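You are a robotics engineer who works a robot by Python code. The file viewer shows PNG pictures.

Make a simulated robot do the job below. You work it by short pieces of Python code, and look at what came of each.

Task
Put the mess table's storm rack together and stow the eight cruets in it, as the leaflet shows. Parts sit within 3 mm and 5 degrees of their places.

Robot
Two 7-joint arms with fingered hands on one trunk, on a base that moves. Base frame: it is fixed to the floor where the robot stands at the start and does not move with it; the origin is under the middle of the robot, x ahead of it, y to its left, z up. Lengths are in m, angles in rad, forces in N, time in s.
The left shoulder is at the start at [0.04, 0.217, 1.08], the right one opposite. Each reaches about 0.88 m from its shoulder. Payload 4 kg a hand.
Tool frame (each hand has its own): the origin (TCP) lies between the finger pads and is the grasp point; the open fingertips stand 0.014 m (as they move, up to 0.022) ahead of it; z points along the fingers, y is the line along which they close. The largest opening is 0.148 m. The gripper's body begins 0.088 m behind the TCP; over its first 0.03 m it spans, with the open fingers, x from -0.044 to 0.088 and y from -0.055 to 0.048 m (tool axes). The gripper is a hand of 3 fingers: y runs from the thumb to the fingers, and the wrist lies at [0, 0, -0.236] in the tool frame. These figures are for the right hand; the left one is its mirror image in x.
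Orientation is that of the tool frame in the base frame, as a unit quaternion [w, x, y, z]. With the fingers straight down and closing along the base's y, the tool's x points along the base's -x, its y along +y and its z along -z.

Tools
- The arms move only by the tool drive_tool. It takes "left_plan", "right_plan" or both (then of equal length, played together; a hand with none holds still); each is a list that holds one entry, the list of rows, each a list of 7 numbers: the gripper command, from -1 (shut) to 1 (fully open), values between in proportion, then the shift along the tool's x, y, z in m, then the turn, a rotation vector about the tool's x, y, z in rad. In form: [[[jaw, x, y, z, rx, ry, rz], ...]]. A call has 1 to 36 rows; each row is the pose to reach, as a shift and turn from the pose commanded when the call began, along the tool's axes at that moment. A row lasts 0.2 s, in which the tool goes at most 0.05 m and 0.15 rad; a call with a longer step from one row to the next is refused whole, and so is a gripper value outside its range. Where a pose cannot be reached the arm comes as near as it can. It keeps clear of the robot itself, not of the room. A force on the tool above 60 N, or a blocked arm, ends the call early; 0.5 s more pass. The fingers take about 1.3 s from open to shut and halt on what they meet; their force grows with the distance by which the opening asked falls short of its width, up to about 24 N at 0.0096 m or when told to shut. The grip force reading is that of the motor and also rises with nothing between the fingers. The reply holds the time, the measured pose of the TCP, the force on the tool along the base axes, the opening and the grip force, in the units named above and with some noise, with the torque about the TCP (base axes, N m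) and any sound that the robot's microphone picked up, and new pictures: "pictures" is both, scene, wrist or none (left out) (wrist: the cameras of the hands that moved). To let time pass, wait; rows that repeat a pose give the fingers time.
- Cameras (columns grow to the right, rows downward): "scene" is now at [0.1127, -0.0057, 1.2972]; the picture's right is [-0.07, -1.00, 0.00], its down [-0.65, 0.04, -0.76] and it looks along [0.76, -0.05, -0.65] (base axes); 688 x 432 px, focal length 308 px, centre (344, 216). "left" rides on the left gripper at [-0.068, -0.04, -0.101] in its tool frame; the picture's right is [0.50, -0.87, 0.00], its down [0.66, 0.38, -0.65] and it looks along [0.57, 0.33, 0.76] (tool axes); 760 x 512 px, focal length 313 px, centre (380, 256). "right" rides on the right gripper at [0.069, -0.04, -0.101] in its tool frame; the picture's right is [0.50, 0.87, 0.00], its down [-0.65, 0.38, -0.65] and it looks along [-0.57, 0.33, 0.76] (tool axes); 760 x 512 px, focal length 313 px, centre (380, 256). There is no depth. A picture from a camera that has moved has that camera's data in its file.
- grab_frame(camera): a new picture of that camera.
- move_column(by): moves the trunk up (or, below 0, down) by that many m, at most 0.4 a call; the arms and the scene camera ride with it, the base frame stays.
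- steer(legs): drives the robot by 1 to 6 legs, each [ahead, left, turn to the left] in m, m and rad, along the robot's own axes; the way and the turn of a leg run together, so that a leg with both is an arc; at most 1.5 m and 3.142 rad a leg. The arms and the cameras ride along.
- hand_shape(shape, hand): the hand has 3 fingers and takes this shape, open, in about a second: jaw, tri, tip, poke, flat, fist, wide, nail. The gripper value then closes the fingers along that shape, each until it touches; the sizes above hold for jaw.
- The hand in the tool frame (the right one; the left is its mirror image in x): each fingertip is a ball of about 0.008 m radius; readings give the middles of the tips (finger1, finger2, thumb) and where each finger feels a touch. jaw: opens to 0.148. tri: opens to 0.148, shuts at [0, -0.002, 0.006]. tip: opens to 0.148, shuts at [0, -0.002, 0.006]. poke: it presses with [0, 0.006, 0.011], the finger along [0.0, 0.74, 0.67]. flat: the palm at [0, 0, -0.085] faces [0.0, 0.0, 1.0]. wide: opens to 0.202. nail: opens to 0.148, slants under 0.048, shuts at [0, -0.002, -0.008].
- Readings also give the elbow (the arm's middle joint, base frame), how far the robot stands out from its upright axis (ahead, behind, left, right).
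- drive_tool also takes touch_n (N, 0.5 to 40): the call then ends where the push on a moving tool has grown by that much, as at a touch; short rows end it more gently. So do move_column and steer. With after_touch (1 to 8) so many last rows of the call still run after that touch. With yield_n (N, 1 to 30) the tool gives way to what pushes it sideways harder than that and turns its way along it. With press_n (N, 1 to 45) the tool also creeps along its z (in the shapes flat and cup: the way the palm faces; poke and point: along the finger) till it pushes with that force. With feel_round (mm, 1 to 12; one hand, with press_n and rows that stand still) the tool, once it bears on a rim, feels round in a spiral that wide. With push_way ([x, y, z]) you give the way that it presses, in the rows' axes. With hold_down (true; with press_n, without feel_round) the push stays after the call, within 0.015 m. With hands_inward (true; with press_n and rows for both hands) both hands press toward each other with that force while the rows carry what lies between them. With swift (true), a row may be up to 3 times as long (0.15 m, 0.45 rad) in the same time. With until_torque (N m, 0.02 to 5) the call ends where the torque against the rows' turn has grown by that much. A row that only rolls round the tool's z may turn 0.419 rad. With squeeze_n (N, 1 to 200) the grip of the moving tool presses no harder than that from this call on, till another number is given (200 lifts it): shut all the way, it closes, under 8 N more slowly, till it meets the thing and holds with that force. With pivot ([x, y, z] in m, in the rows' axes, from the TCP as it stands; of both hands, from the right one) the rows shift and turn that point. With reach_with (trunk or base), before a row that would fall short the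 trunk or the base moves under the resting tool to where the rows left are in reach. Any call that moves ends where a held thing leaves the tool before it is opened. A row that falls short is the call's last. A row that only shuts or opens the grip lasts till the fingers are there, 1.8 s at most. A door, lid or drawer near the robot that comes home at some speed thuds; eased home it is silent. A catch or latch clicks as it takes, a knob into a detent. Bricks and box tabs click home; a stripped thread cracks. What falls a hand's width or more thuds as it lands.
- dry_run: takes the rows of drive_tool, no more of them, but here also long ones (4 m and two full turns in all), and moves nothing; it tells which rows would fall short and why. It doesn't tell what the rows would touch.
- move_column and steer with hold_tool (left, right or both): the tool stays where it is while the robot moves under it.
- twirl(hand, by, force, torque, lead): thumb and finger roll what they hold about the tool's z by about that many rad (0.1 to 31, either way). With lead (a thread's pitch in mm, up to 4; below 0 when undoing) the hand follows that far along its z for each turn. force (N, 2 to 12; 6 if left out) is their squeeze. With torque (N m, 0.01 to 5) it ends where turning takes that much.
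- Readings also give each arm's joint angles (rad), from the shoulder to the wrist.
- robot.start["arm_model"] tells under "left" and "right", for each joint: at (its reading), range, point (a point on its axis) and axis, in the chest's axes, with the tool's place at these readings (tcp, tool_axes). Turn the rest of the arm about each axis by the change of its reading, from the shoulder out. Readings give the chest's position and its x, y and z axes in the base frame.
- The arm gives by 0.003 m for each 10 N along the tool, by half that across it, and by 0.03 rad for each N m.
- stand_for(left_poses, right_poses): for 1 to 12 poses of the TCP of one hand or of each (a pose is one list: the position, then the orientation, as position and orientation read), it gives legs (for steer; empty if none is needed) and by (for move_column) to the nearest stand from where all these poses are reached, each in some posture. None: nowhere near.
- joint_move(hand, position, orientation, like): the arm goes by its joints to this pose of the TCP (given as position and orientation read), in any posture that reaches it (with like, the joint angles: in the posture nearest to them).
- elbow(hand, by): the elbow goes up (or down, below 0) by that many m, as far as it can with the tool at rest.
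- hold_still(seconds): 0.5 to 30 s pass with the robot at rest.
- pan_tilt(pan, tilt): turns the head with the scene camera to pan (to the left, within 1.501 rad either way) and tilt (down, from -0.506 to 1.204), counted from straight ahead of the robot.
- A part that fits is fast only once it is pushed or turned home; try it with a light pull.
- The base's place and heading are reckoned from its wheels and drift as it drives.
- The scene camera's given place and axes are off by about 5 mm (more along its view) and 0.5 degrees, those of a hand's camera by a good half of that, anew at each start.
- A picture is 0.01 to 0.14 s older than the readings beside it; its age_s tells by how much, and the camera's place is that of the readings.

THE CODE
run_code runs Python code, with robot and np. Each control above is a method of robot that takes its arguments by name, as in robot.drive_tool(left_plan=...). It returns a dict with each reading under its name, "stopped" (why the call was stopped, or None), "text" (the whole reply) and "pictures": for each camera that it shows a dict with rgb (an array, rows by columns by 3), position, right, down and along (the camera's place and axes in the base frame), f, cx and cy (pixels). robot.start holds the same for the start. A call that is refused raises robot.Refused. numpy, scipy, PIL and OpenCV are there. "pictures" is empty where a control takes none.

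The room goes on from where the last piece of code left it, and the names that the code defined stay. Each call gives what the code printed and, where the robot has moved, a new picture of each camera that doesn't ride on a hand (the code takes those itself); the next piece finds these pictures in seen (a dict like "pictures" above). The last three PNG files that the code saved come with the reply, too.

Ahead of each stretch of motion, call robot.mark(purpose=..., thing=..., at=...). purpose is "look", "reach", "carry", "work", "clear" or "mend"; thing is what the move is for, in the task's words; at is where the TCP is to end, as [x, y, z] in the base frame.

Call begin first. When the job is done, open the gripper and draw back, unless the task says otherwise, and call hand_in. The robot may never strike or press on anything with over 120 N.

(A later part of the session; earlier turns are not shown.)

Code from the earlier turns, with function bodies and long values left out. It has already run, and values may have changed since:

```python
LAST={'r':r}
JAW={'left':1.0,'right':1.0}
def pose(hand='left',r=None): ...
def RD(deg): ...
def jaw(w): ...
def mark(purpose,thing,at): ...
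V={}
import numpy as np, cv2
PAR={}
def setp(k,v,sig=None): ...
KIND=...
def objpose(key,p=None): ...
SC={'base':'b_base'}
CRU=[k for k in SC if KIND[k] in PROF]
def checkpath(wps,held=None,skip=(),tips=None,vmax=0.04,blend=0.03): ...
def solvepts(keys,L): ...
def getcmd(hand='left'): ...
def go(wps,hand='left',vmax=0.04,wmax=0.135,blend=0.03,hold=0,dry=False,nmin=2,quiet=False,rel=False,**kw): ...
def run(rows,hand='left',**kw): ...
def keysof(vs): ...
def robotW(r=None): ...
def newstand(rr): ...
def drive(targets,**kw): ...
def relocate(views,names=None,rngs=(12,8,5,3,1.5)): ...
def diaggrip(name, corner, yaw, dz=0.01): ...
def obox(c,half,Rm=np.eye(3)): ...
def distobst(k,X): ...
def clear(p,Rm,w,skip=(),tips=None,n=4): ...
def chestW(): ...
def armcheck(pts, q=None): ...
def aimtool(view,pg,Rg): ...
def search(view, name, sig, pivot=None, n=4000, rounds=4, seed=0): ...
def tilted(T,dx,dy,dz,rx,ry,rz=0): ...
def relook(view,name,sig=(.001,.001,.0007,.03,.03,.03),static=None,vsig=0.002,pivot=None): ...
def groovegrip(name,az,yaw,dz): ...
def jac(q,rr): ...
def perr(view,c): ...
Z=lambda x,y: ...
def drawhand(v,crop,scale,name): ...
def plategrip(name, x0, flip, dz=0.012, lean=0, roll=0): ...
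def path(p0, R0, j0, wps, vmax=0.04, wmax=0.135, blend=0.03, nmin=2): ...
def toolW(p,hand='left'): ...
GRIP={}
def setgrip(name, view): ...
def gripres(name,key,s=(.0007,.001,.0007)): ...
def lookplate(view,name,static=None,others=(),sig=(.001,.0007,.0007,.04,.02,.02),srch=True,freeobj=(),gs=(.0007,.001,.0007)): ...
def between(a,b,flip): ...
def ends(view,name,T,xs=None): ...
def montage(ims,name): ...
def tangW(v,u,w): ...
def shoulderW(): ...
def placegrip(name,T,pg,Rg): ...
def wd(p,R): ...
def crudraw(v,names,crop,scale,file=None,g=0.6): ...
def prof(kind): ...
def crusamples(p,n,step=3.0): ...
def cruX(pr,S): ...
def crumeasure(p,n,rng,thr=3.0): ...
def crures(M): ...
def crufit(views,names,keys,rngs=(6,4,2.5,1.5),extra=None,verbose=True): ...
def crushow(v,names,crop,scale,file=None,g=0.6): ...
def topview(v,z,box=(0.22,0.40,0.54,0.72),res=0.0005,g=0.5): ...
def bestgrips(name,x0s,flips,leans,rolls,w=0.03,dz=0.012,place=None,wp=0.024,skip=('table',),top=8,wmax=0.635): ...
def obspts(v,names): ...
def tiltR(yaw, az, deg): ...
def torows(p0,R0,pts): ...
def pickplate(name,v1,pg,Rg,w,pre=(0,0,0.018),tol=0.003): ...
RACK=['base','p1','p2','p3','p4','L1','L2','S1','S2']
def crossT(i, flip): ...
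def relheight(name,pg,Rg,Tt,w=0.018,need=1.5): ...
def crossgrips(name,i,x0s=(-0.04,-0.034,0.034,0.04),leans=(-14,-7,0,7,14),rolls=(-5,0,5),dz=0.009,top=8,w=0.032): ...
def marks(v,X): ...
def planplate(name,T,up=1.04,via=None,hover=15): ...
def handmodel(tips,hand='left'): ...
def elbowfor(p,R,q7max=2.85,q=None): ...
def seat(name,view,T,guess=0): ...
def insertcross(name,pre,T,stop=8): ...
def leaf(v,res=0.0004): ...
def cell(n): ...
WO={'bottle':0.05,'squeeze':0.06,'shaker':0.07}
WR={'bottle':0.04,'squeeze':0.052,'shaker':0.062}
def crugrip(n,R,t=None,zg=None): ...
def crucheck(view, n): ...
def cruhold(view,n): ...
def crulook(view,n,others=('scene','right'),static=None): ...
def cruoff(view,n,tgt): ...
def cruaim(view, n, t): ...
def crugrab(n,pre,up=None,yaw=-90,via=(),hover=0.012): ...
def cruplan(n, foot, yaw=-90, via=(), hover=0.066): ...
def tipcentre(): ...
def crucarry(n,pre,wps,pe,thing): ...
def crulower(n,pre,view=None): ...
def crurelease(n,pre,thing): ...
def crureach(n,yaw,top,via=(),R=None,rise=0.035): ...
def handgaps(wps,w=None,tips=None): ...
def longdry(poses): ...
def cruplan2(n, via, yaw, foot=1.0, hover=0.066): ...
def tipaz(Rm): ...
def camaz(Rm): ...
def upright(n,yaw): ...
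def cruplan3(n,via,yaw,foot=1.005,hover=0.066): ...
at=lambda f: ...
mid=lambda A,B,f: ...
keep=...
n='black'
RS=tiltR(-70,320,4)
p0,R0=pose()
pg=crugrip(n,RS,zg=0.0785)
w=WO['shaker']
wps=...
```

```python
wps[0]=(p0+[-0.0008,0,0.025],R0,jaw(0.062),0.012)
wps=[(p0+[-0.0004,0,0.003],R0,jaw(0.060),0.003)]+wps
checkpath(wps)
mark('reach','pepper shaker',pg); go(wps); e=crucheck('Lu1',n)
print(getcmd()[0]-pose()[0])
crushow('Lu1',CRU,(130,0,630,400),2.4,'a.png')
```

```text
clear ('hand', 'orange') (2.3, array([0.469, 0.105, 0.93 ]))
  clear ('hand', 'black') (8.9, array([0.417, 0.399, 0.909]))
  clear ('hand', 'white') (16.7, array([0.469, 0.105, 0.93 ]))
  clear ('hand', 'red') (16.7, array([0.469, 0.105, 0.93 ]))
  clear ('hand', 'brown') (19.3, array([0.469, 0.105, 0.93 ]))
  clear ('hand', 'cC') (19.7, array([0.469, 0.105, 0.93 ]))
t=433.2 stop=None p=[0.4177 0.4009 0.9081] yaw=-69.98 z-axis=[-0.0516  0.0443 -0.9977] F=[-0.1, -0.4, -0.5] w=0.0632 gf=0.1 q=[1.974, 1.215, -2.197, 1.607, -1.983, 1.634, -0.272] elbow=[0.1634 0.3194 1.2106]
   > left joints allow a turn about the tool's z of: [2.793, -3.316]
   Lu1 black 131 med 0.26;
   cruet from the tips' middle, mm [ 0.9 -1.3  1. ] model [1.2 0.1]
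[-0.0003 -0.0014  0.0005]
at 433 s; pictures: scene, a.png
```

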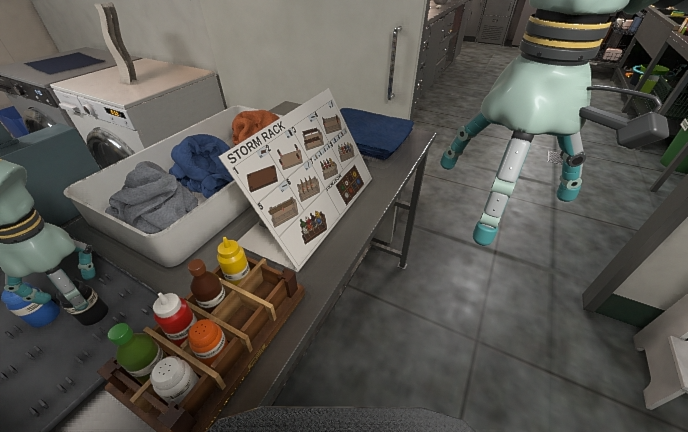

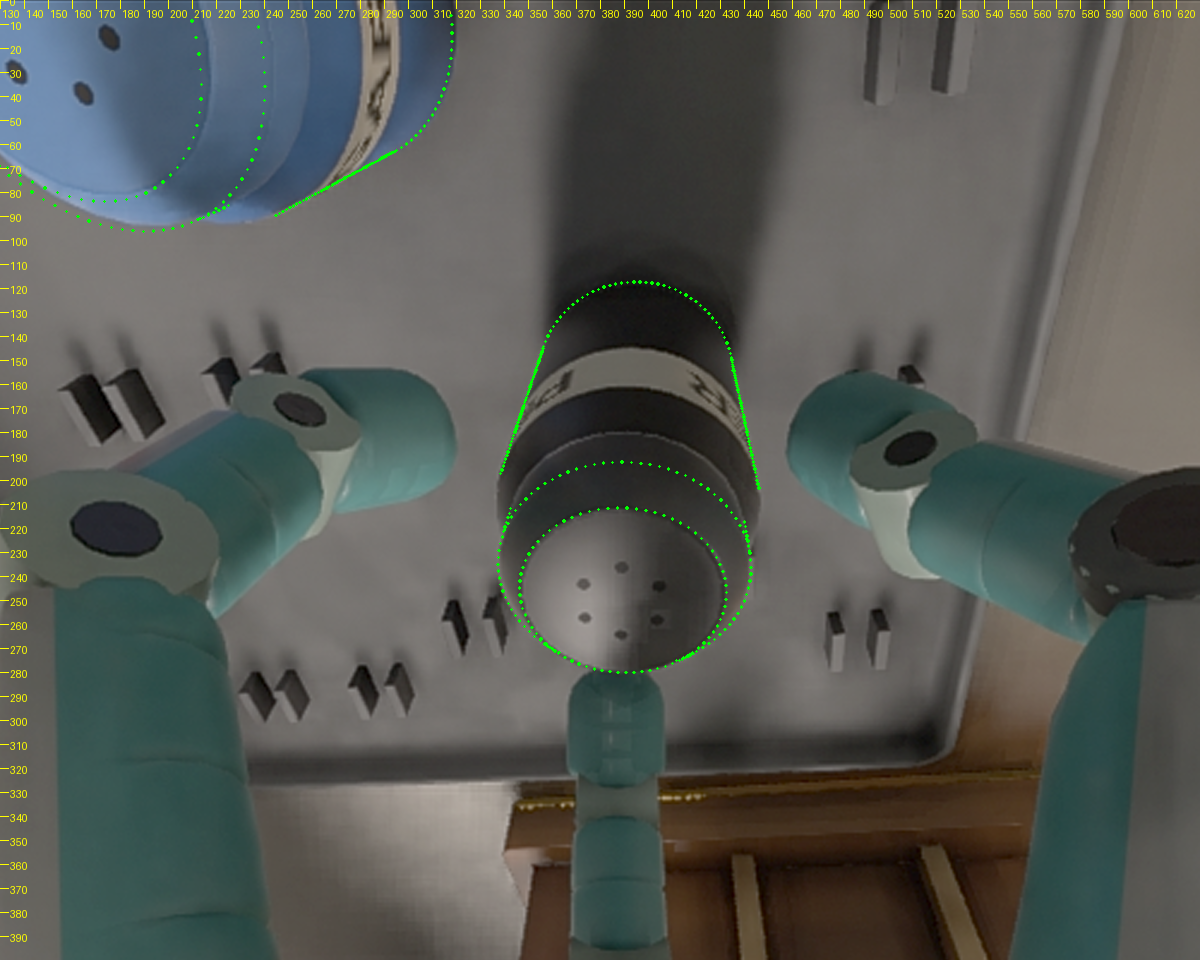

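```python
crugrab(n,'Lu')
def cruplan4(n,via,yaw,foot=1.01,hover=0.066):
    p0,R0=pose(); Rp,th=upright(n,yaw); at=lambda f: np.array(f,float)-Rp@th; c=cell(n)
    wps=[(p0+[0,0,0.015],R0,-1,0.01),(p0+[0,0,0.07],R0,-1,0.03)]+[(at(v),Rp,-1) for v in via]+[(at([c[0],c[1]-0.004,foot]),Rp,-1),(at(c+[0,0,hover+0.03]),Rp,-1,0.02),(at(c+[0,0,hover]),Rp,-1,0.01)]
    full=wps+[(at(c),Rp,-1)]
    checkpath(full,held=n,skip=('base','cA','cB','cC','D','L1')); handgaps(full,tips=LAST['r']['left_fingertips']); print('  open',clear(at(c),Rp,WR[KIND[n]])); armcheck(go(full,dry=True,vmax=0.035)); return wps,at(c)
wps,pe=cruplan4(n,[(0.475,0.255,1.01)],-70)
```

```text
t=434.8 stop=None p=[0.418  0.4009 0.9082] yaw=-69.98 z-axis=[-0.0516  0.0443 -0.9977] F=[0.9, -0.2, 0.3] w=0.0393 gf=3.4 q=[1.974, 1.215, -2.197, 1.606, -1.981, 1.634, -0.272] elbow=[0.1628 0.317  1.2088]
   > left_mean force: [0.09, -0.26, 0.01]
   > left_touch: [[-0.0181, 0.0108, 0.0046], [0.0199, 0.0115, 0.0062], [-0.0002, -0.0214, 0.0063]]
   > right_mean force: [0.05, 0.16, 0.1]
   > left joints allow a turn about the tool's z of: [2.793, -3.316]
   tips [[-0.0234, 0.014, 0.0052], [0.0249, 0.0153, 0.0062], [0.0002, -0.0277, 0.0058]] torque [0.0, -0.01, 0.0]
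t=435.5 stop=None p=[0.4177 0.4009 0.9079] yaw=-69.98 z-axis=[-0.0516  0.0443 -0.9977] F=[-0.8, 0.6, -0.3] w=0.038 gf=17.0 q=[1.974, 1.215, -2.197, 1.607, -1.983, 1.632, -0.272] elbow=[0.1628 0.3175 1.2119]
   > left_mean force: [0.17, -0.04, 0.14]
   > left_touch: [[-0.018, 0.01, 0.0052], [0.0202, 0.0117, 0.0062], [0.0004, -0.022, 0.006]]
   > right_mean force: [-0.19, 0.06, -0.49]
   > left joints allow a turn about the tool's z of: [2.793, -3.316]
   tips [[-0.022, 0.0135, 0.0049], [0.0231, 0.0133, 0.0063], [0.0002, -0.0261, 0.006]] torque [0.02, -0.02, -0.01]
   Lu2 black 133 med 0.25;
   foot [0.417  0.3993 0.8228] lean [ 0.4881 -0.1139] slip [2.0838 0.4227 0.0285]
  clear ('hand', 'red') (15.7, array([0.533, 0.107, 0.931]))
  clear ('black', 'brown') (16.7, array([0.533, 0.107, 0.935]))
  clear ('hand', 'brown') (17.0, array([0.533, 0.107, 0.931]))
  clear ('hand', 'orange') (17.9, array([0.533, 0.107, 0.931]))
  clear ('black', 'orange') (19.1, array([0.533, 0.107, 0.989]))
  clear ('hand', 'yellow') (20.1, array([0.533, 0.107, 0.931]))
  hand red (15.7, array([0.533, 0.107, 0.931]))
  hand brown (17.0, array([0.533, 0.107, 0.931]))
  hand orange (17.9, array([0.533, 0.107, 0.931]))
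  hand yellow (20.1, array([0.533, 0.107, 0.931]))
  hand L1 (21.9, array([0.533, 0.107, 0.931]))
  open [('red', 12.7), ('orange', 15.9), ('brown', 16.2), ('yellow', 18.2)]
24 rows: every row is in reach
  arm: least clearance (np.float64(0.129), 'brown') ik error 0.0002 last q [ 1.82  0.71 -1.91  2.09 -1.99  1.66  0.71] elbow [0.3455 0.2828 1.2316]
at 436 s; pictures: scene, a.png
```

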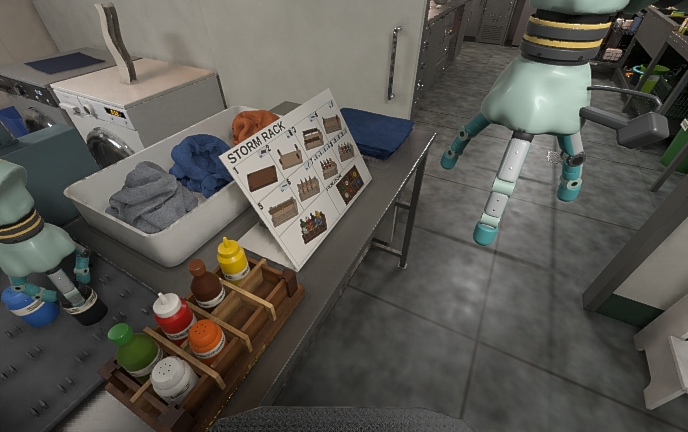

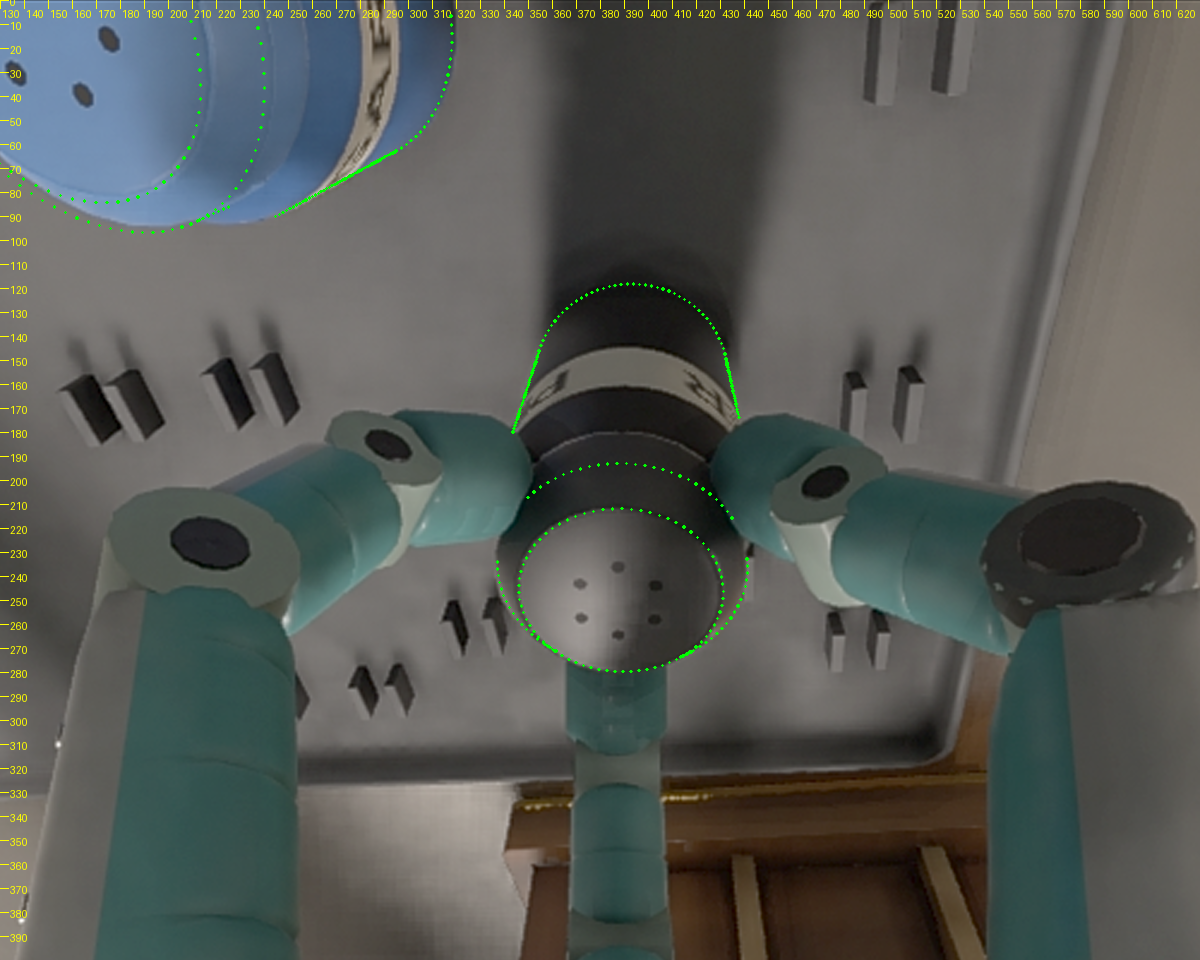

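```python
crucarry(n,'Lu',wps,pe,'pepper shaker')
crushow('Su3',[n],(80,190,320,432),4,'b.png')
```

```text
t=441.1 stop=None p=[0.5335 0.1071 0.9949] yaw=-69.97 z-axis=[-0.0457  0.0389 -0.9982] F=[0.2, 0.4, -0.4] w=0.0379 gf=24.2 q=[1.932, 0.73, -1.834, 2.084, -1.901, 1.794, 0.614] elbow=[0.3316 0.279  1.2664]
   > left_touch: [[-0.0174, 0.0103, 0.0051], [0.0199, 0.0111, 0.006], [-0.0002, -0.0212, 0.0062]]
   > left joints allow a turn about the tool's z of: [3.665, -2.967]
   tips [[-0.023, 0.0115, 0.0045], [0.0239, 0.0131, 0.0056], [0.0002, -0.0261, 0.006]]
   Lu3 black 176 med 0.28;   Su3 black 37 med 0.52;
   held [ 0.0051  0.0017 -0.0841  0.0189 -0.043   0.6394] v [-1.3  1.  -0.1  0.1  1.2  0.7] slip [ 0.9 -0.5 -1.2]
   foot off, mm [-2.   1.9 -1.2] lean deg [ 0.87 -0.24]
   lag [-0.0631 -0.1437  2.0193]
at 441 s; pictures: scene, a.png, b.png
```

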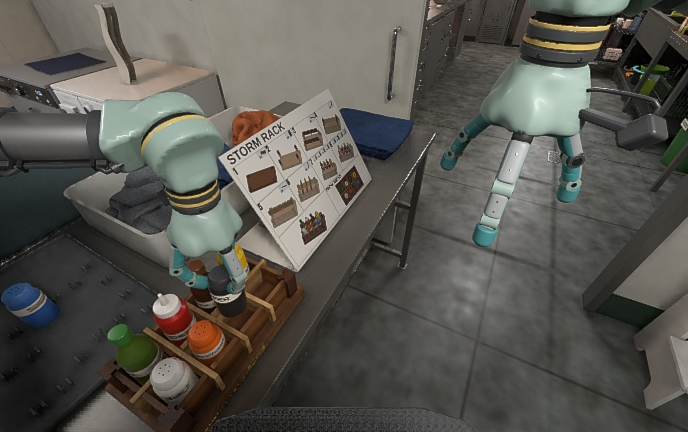

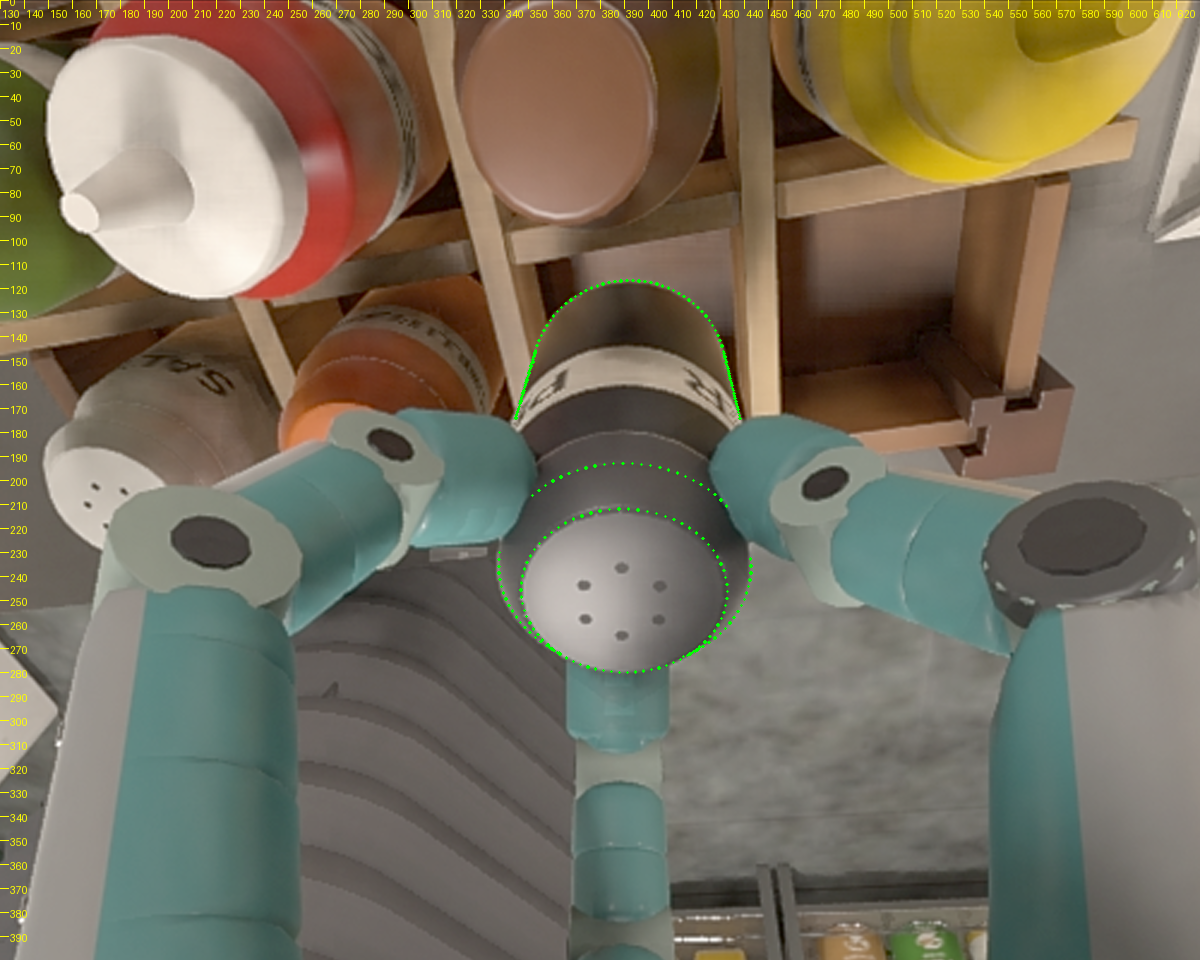

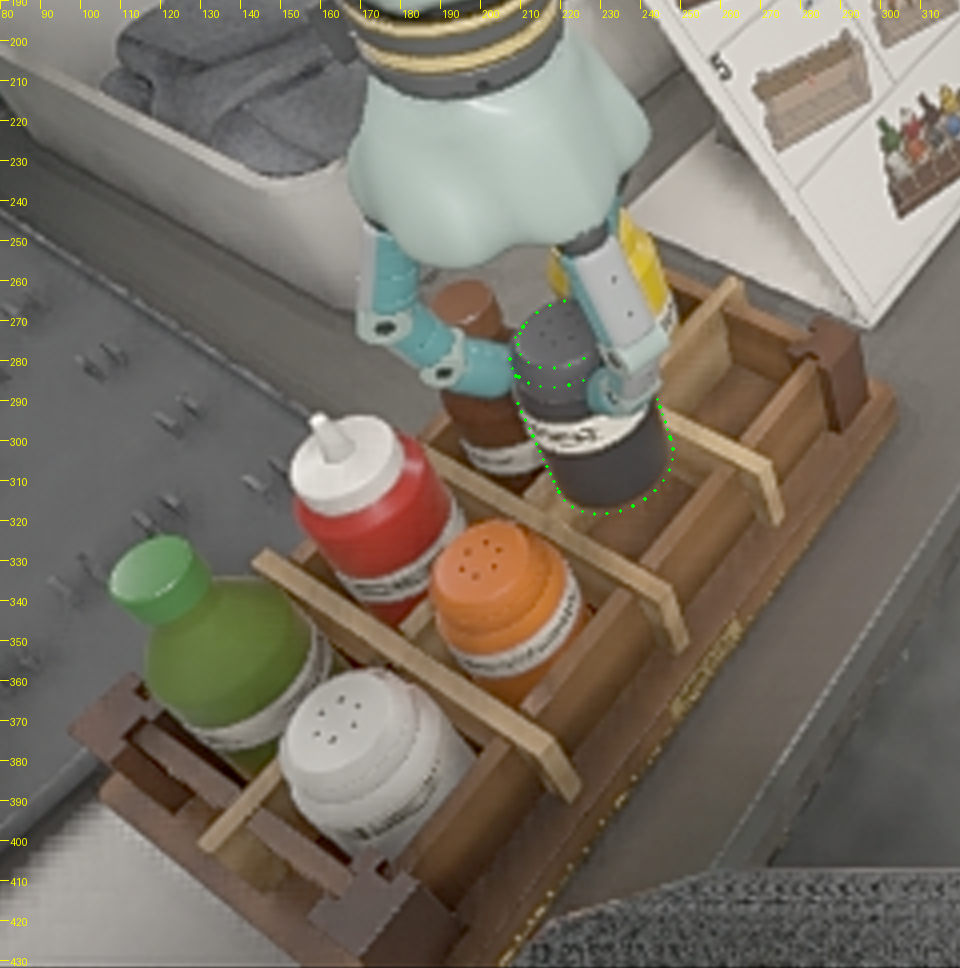

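```python
e=crulower(n,'Lu'); crushow('Su4',[n],(80,190,320,432),4,'b.png')
```

```text
t=445.1 stop=stopped in row 17 (left hand): the force on the tool changed by as much as was asked; the commanded pose now lies on the row's line, as far along as the tool got p=[0.5342 0.1044 0.9301] yaw=-69.95 z-axis=[-0.0286  0.0369 -0.9989] F=[0.1, -0.8, -0.7] w=0.0377 gf=24.6 q=[1.789, 0.73, -1.868, 2.119, -2.025, 1.684, 0.721] elbow=[0.3399 0.2837 1.2245]
   > left_touch: [[-0.0177, 0.0096, 0.0047], [0.0204, 0.0096, 0.0064], [-0.0002, -0.0208, 0.0056]]
   > left joints allow a turn about the tool's z of: [3.84, -2.967]
   > stopped in row 17 (left hand): the force on the tool changed by as much as was asked; the commanded pose now lies on the row's line, as far along as the tool got
   Lu4 black 136 med 0.18;   Su4 black 22 med 0.36;
   held [ 0.0042  0.0017 -0.0842  0.0188 -0.0295  0.6391] v [-1.4  0.5 -0.5  0.6 -0.8  0.9] slip [ 1.  -0.5 -1.1]
   foot off, mm [-0.2 -0.5 -0.5] lean deg [ 0.11 -0.87]
at 445 s; pictures: scene, a.png, b.png
```

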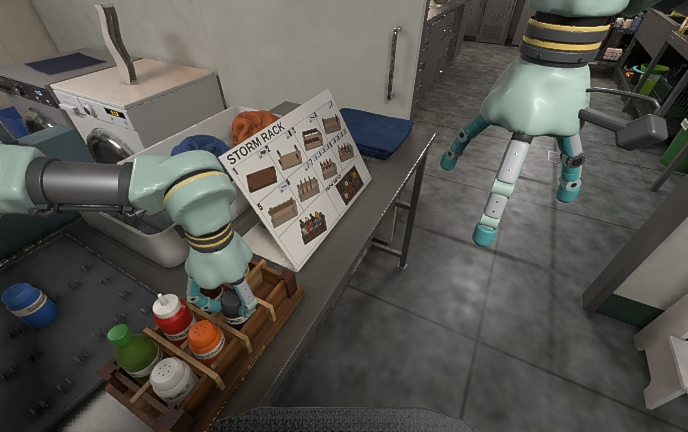

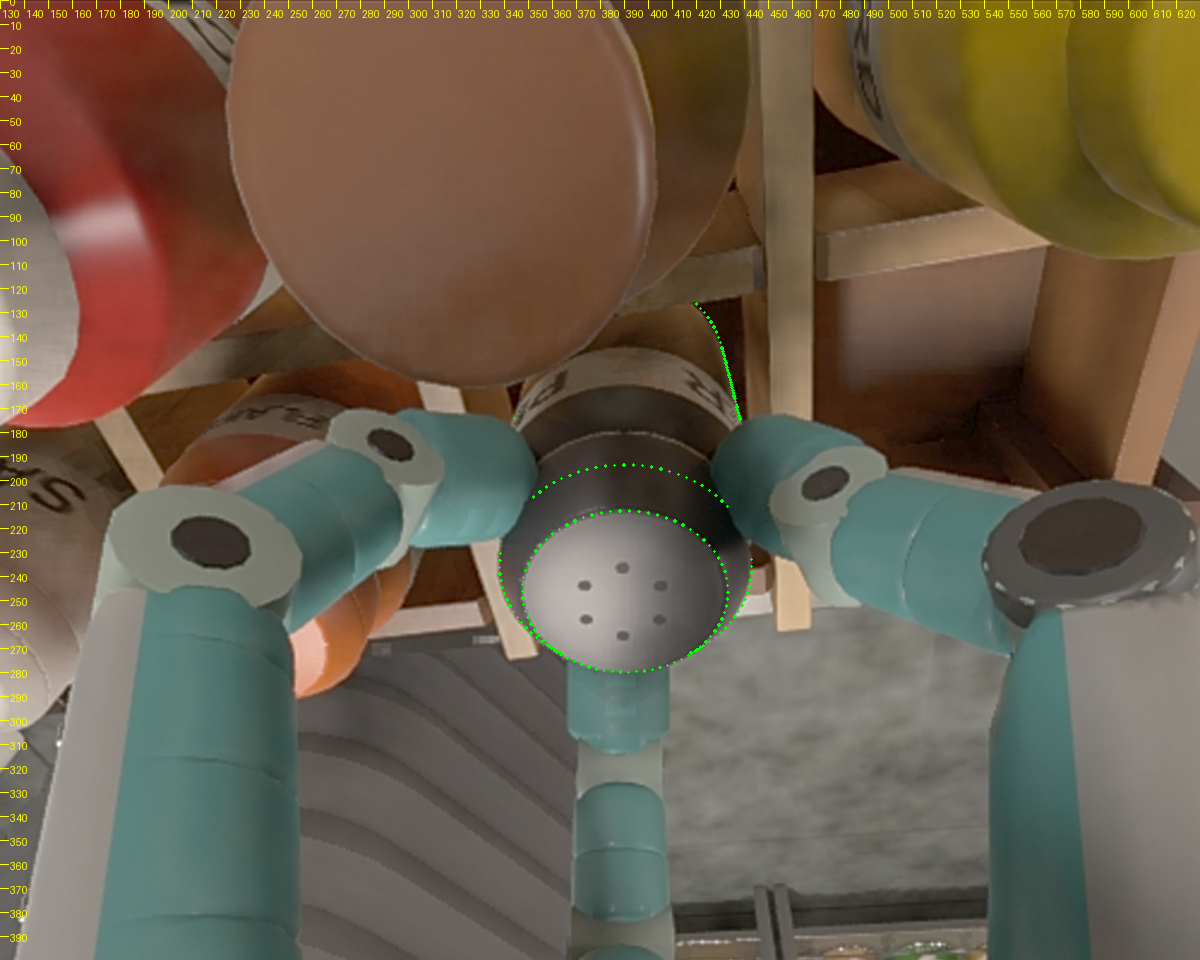

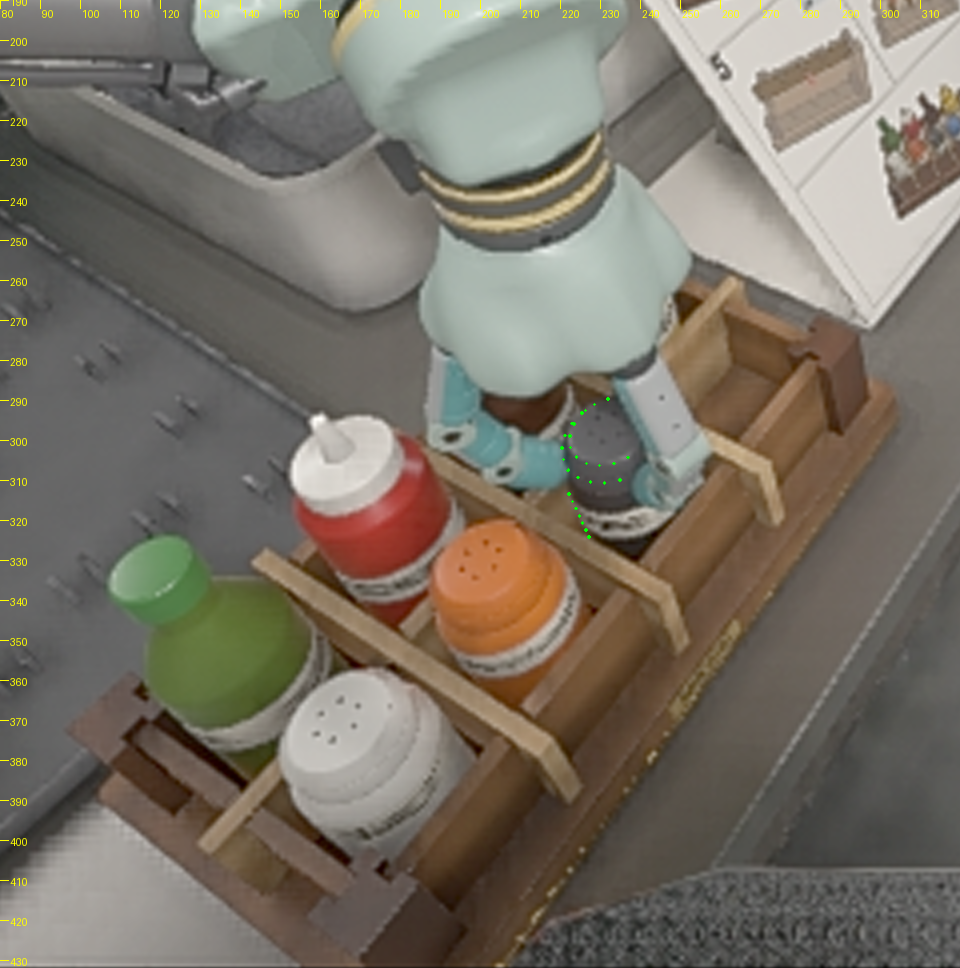

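```python
WR['shaker']=0.056
crurelease(n,'Lu','pepper shaker')
crushow('Lu5',CRU,(130,0,630,400),2.4,'a.png')
n='blue'; p0,R0=getcmd(); pg=crugrip(n,RS,zg=0.0785); w=WO['shaker']
wps=[(p0+[0,0,0.025],R0,JAW['left'],0.012),(np.array([p0[0],p0[1],1.04]),R0,None),(np.array([0.485,0.235,1.04]),RS,jaw(w)),(np.array([pg[0]+0.006,pg[1]-0.012,0.985]),RS,jaw(w)),(pg+[0,0,0.045],RS,None),(pg+[0,0,0.02],RS,None,0.015),(pg,RS,jaw(w),0.007)]
checkpath(wps); armcheck(go(wps,dry=True))
```

```text
t=446.3 stop=None p=[0.5342 0.1044 0.9299] yaw=-69.94 z-axis=[-0.0273  0.0384 -0.9989] F=[0.4, 0.0, -1.5] w=0.0564 gf=0.1 q=[1.787, 0.731, -1.868, 2.119, -2.026, 1.684, 0.721] elbow=[0.3399 0.2837 1.2245]
   > left_mean force: [-0.07, -0.2, 0.02]
   > right_mean force: [-0.21, -0.2, -0.01]
   > left joints allow a turn about the tool's z of: [3.84, -2.967]
   tips [[-0.0316, 0.0183, 0.0049], [0.0306, 0.0184, 0.0065], [0.0002, -0.0358, 0.0062]] torque [0.03, 0.03, -0.03]
   Lu5 black 180 med 0.20;   Su5 black 22 med 0.18;
   stands off, mm [-0.3 -0.2  0.1] [0.75 0.1 ]
  clear ('hand', 'black') (4.6, array([0.534, 0.105, 0.932]))
  clear ('hand', 'blue') (8.9, array([0.369, 0.484, 0.909]))
  clear ('hand', 'red') (14.5, array([0.534, 0.105, 0.932]))
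  clear ('hand', 'orange') (15.2, array([0.534, 0.105, 0.932]))
  clear ('hand', 'brown') (17.8, array([0.534, 0.105, 0.932]))
  clear ('hand', 'yellow') (20.2, array([0.534, 0.105, 0.932]))
22 rows: every row is in reach
  arm: least clearance (np.float64(0.131), 'brown') ik error 0.0001 last q [ 1.92  1.24 -2.18  1.29 -1.94  1.63 -0.61] elbow [0.1556 0.3194 1.2025]
at 446 s; pictures: scene, a.png
```

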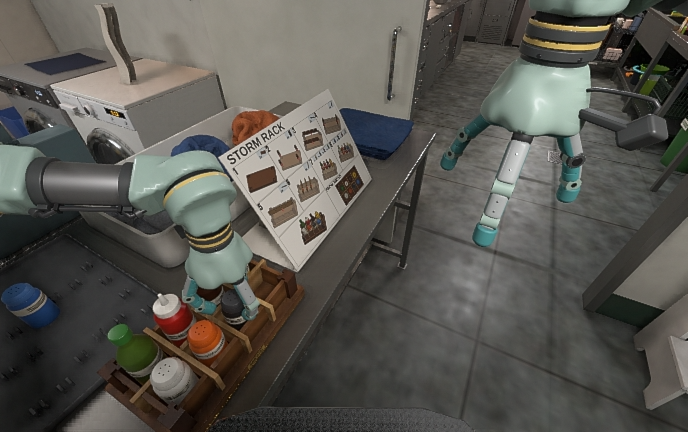

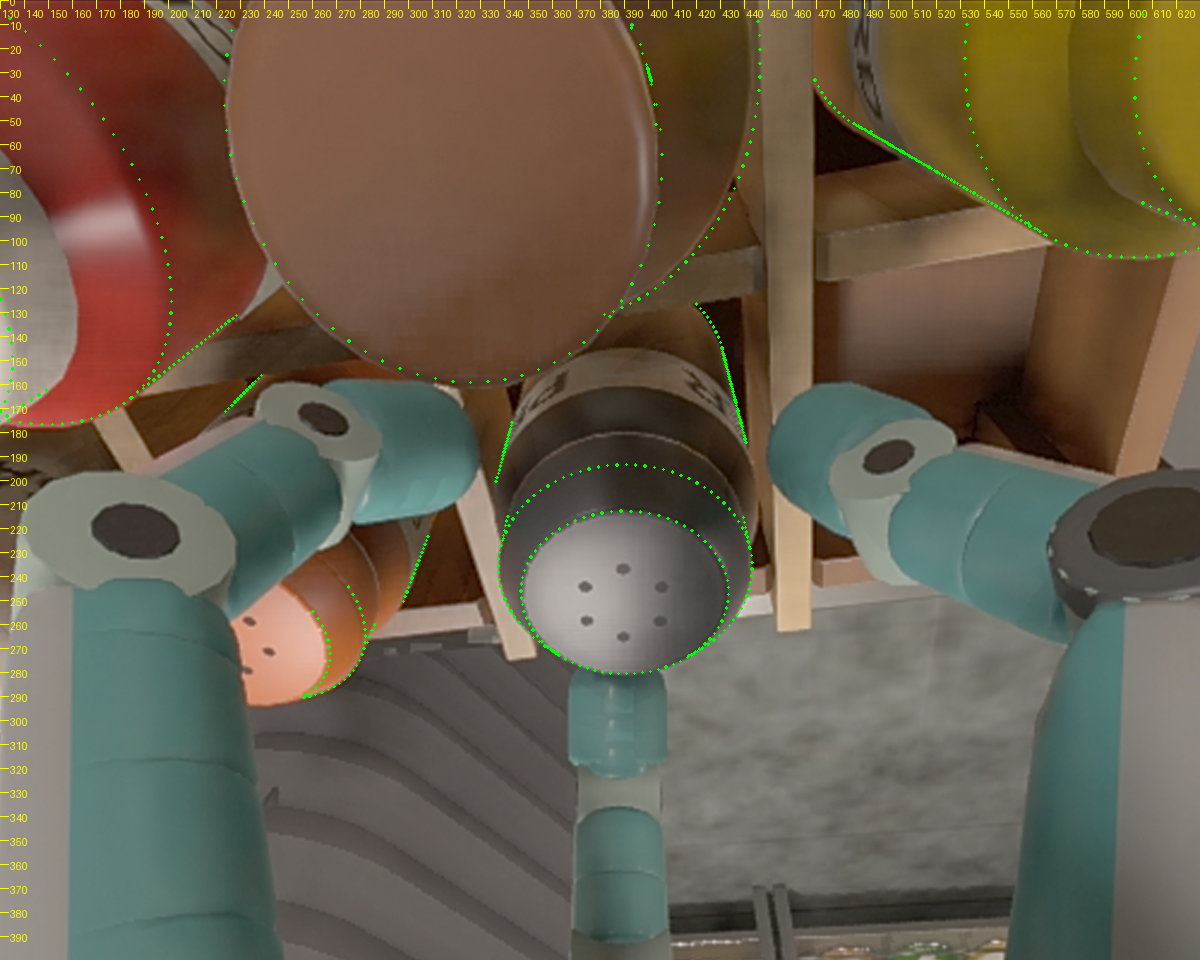

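```python
mark('reach','sugar shaker',pg); go(wps); e=crucheck('Lv1',n)
print(getcmd()[0]-pose()[0])
crushow('Lv1',CRU,(130,0,630,400),2.4,'a.png')
```

```text
t=451.8 stop=None p=[0.3689 0.4832 0.9079] yaw=-69.99 z-axis=[-0.0529  0.0428 -0.9977] F=[-0.1, 0.8, 0.0] w=0.0644 gf=0.1 q=[1.918, 1.264, -2.149, 1.311, -1.969, 1.658, -0.616] elbow=[0.1492 0.3187 1.1984]
   > left joints allow a turn about the tool's z of: [2.443, -3.665]
   Lv1 blue 188 med 0.20;
   cruet from the tips' middle, mm [1.3 0.1 1.2] model [ 1.4 -0.4]
[-0.0001  0.0005  0.0007]
at 452 s; pictures: scene, a.png
```

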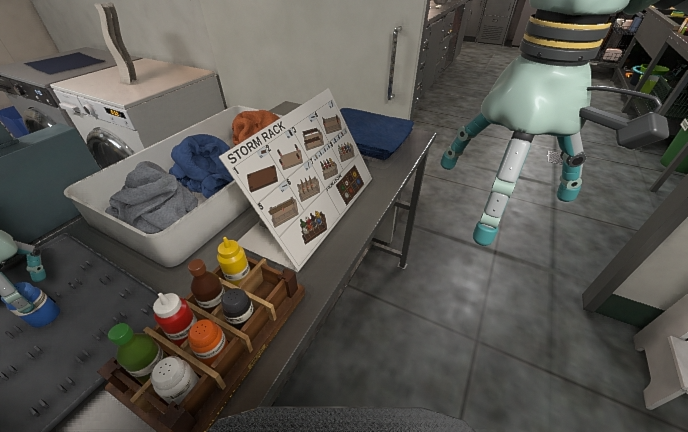

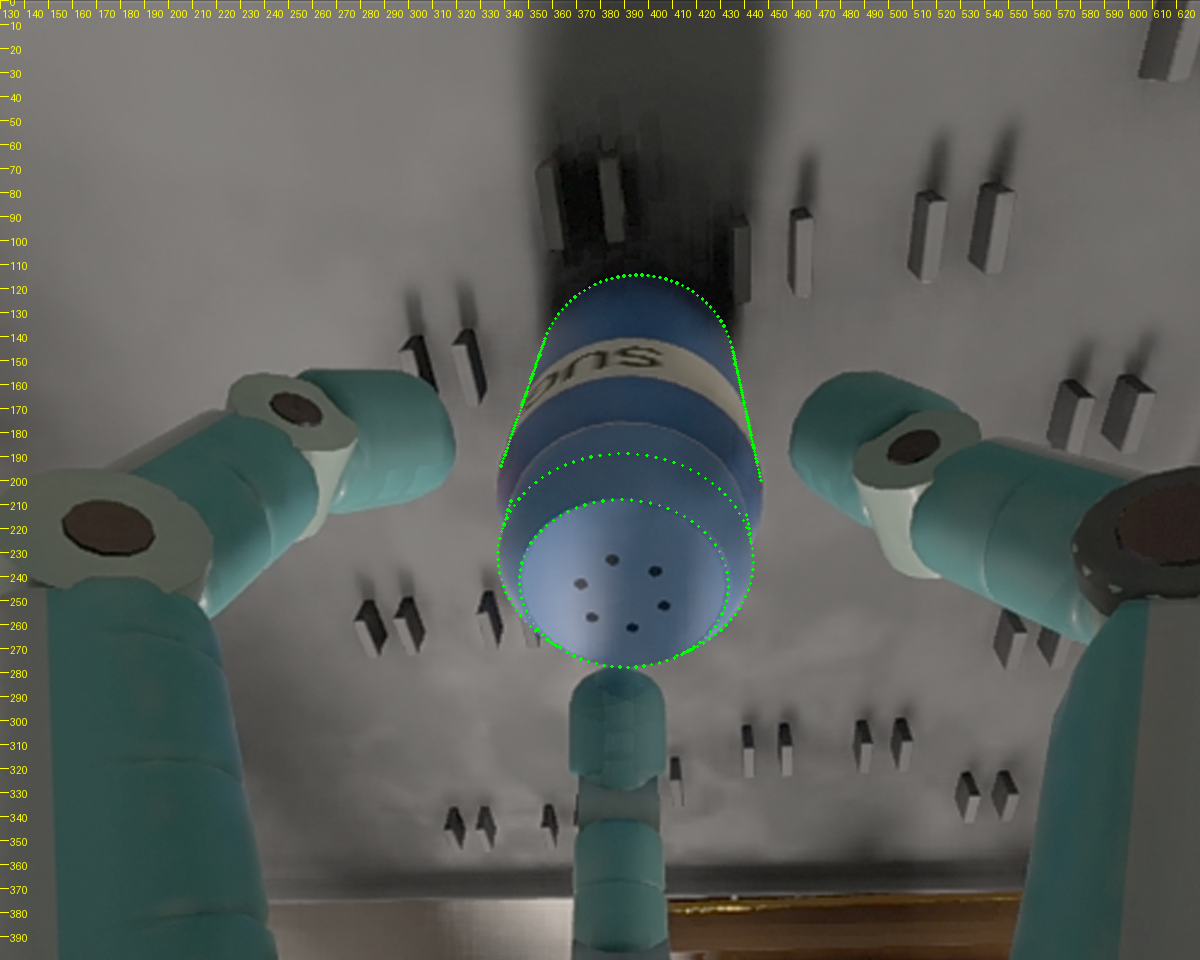

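```python
crugrab(n,'Lv')
wps,pe=cruplan4(n,[(0.51,0.255,1.012)],-70,foot=1.012)
Rp,th=upright(n,-70); print(clear(pe,Rp,0.056,skip=('red','brown','yellow','black','orange')+tuple(RACK),n=2))
```

```text
t=453.4 stop=None p=[0.3687 0.4828 0.9081] yaw=-69.99 z-axis=[-0.0529  0.0428 -0.9977] F=[0.7, -0.5, 0.3] w=0.0394 gf=3.8 q=[1.92, 1.265, -2.149, 1.314, -1.97, 1.66, -0.614] elbow=[0.1478 0.3187 1.1979]
   > left_mean force: [0.24, 0.07, -0.16]
   > left_touch: [[-0.0195, 0.0117, 0.0051], [0.0186, 0.011, 0.0063], [0.0013, -0.0196, 0.0058]]
   > right_mean force: [0.03, -0.06, 0.06]
   > left joints allow a turn about the tool's z of: [2.443, -3.665]
   tips [[-0.0254, 0.0137, 0.0063], [0.0239, 0.0143, 0.006], [0.0001, -0.0263, 0.0057]] torque [0.0, -0.01, -0.02]
t=454.0 stop=None p=[0.3683 0.4828 0.9077] yaw=-69.99 z-axis=[-0.0529  0.0428 -0.9977] F=[-0.5, 0.2, 0.5] w=0.0387 gf=24.1 q=[1.918, 1.265, -2.149, 1.314, -1.97, 1.66, -0.614] elbow=[0.1478 0.3187 1.1979]
   > left_mean force: [0.64, -0.33, 0.04]
   > left_touch: [[-0.0192, 0.0122, 0.0041], [0.0193, 0.0122, 0.0054], [0.0001, -0.0199, 0.0048]]
   > right_mean force: [-0.02, -0.13, -0.41]
   > left joints allow a turn about the tool's z of: [2.443, -3.665]
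   tips [[-0.0238, 0.0133, 0.0046], [0.0235, 0.0141, 0.005], [-0.0001, -0.0234, 0.0048]] torque [0.0, 0.03, 0.01]
   Lv2 blue 95 med 0.19;
   foot [0.3659 0.4841 0.8261] lean [3.0515 0.8129] slip [-1.5107 -2.647  -3.2594]
  clear ('blue', 'S2') (5.0, array([0.6  , 0.102, 0.931]))
  clear ('blue', 'p3') (8.1, array([0.6  , 0.102, 0.97 ]))
  clear ('hand', 'black') (12.4, array([0.6  , 0.102, 0.927]))
  clear ('blue', 'yellow') (16.8, array([0.6  , 0.102, 1.008]))
  clear ('blue', 'black') (18.2, array([0.6  , 0.102, 0.984]))
  clear ('hand', 'brown') (18.4, array([0.6  , 0.102, 0.941]))
  hand black (12.4, array([0.6  , 0.102, 0.927]))
  hand brown (18.4, array([0.6  , 0.102, 0.941]))
  hand L1 (18.5, array([0.6  , 0.102, 0.927]))
  hand yellow (19.9, array([0.6  , 0.102, 0.927]))
  hand cB (22.1, array([0.6  , 0.102, 0.927]))
  open [('black', 11.0), ('brown', 15.3), ('L1', 17.1), ('yellow', 20.1)]
27 rows: every row is in reach
  arm: least clearance (np.float64(0.127), 'yellow') ik error 0.0002 last q [ 1.73  0.6  -1.82  1.88 -2.06  1.71  0.62] elbow [0.3856 0.2617 1.2121]
[('leaflet', 52.1), ('table', 86.2)]
at 454 s; pictures: scene, a.png
```

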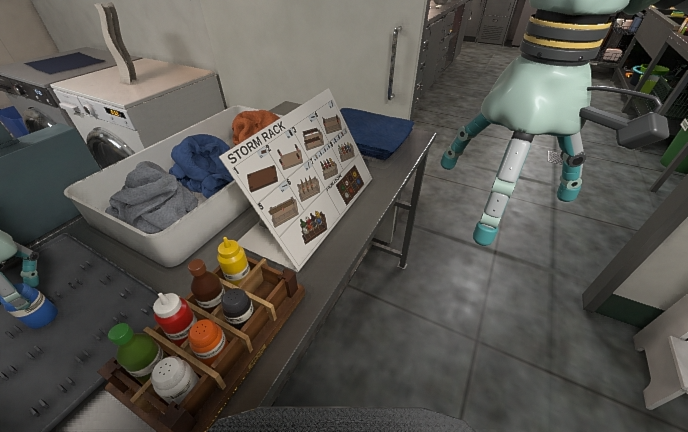

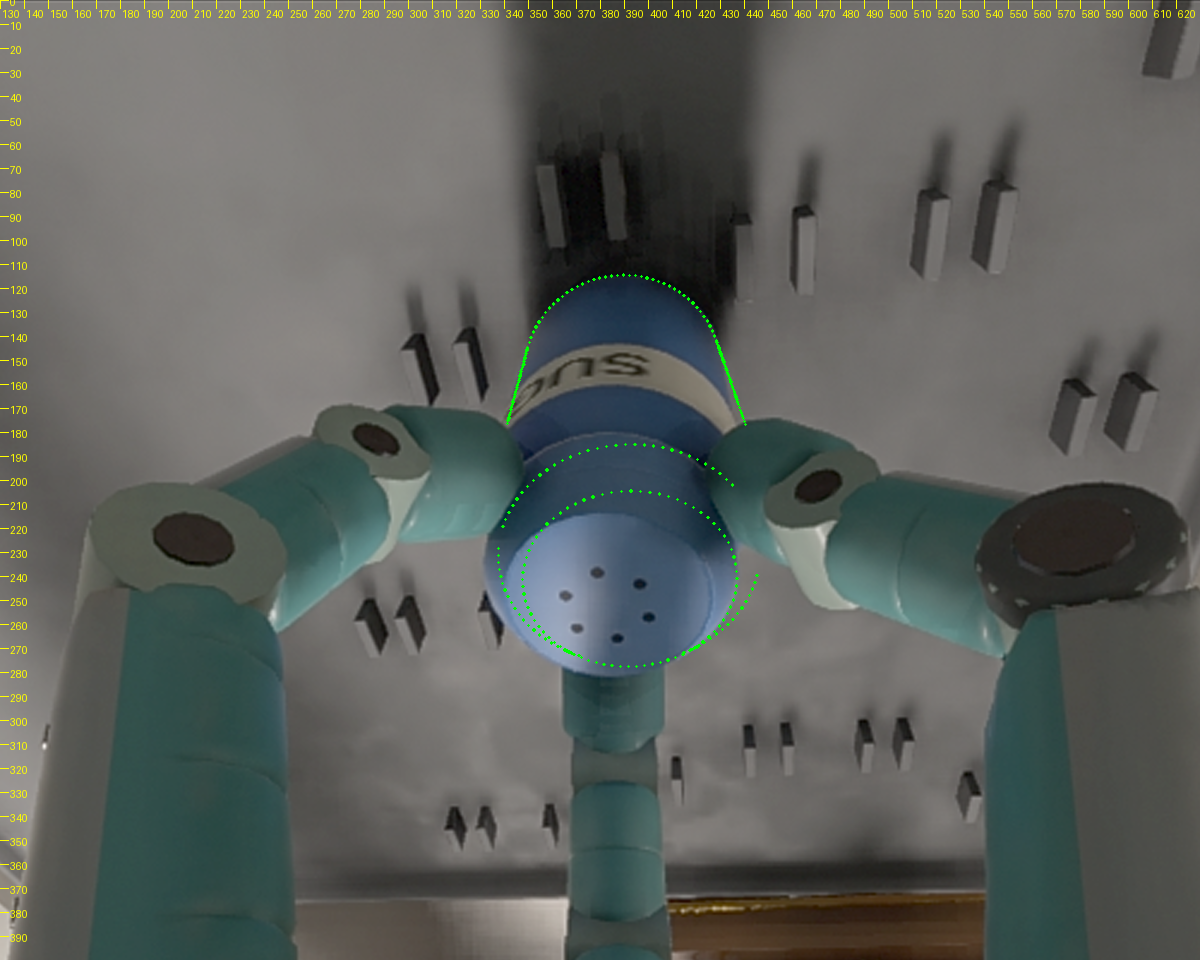

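```python
key='h_Lv2'
setp('f_tmp',[0.3667,0.4830,0.8241,0,0,0],(.005,.005,.001,.01,.01,.01)); V['Lv2']['sc'][n]='f_tmp'
crufit(['Lv2'],[n],['f_tmp'],rngs=(8,5,3,1.5)); print(PAR['f_tmp'])
SC[n]='f_tmp'; cruhold('Lv2',n); V['Lv2']['sc'][n]=SC[n]; print(SC[n],GRIP[n])
setp(key,PAR[SC[n]].copy(),(.003,.003,.002,.04,.04,.01)); SC[n]=key; V['Lv2']['sc'][n]=key
crufit(['Lv2'],[n],[key],rngs=(4,3,1.5),extra=lambda:gripres(n,key,(.0015,.0015,.002)))
t,Rm=objpose(key,V['Lv2']); print('   foot',t,'lean',np.degrees(Rm[:2,2]),'slip',gripres(n,key,(.001,)*3))
crushow('Lv2',CRU,(130,0,630,400),2.4,'a.png')
wps,pe=cruplan4(n,[(0.51,0.255,1.012)],-70,foot=1.012)
```

```text
Lv2 blue 154 med 0.13;
[0.3661 0.4842 0.8252 0.0216 0.0059 0.0001]
h_blue (array([0.   , 0.   , 0.079]), array([0.   , 0.   , 0.006]))
   Lv2 blue 159 med 0.13;
   foot [0.3661 0.4841 0.8252] lean [ 0.3422 -1.2589] slip [ 0.0085  1.6205 -2.3853]
  clear ('blue', 'S2') (5.0, array([0.603, 0.105, 0.932]))
  clear ('blue', 'p3') (8.1, array([0.603, 0.105, 0.956]))
  clear ('hand', 'yellow') (14.7, array([0.603, 0.105, 0.928]))
  clear ('blue', 'yellow') (16.8, array([0.603, 0.105, 1.009]))
  clear ('hand', 'black') (17.9, array([0.603, 0.105, 0.928]))
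  clear ('hand', 'brown') (18.1, array([0.603, 0.105, 0.932]))
  hand yellow (14.7, array([0.603, 0.105, 0.928]))
  hand black (17.9, array([0.603, 0.105, 0.928]))
  hand brown (18.1, array([0.603, 0.105, 0.932]))
  hand L1 (20.9, array([0.603, 0.105, 0.928]))
  hand S2 (21.7, array([0.603, 0.105, 0.928]))
  open [('yellow', 14.7), ('brown', 14.9), ('black', 16.2), ('S2', 19.3)]
27 rows: every row is in reach
  arm: least clearance (np.float64(0.115), 'leaflet') ik error 0.0001 last q [ 1.72  0.58 -1.81  1.81 -2.    1.73  0.54] elbow [0.3894 0.2594 1.2103]
at 454 s; pictures: scene, a.png
```

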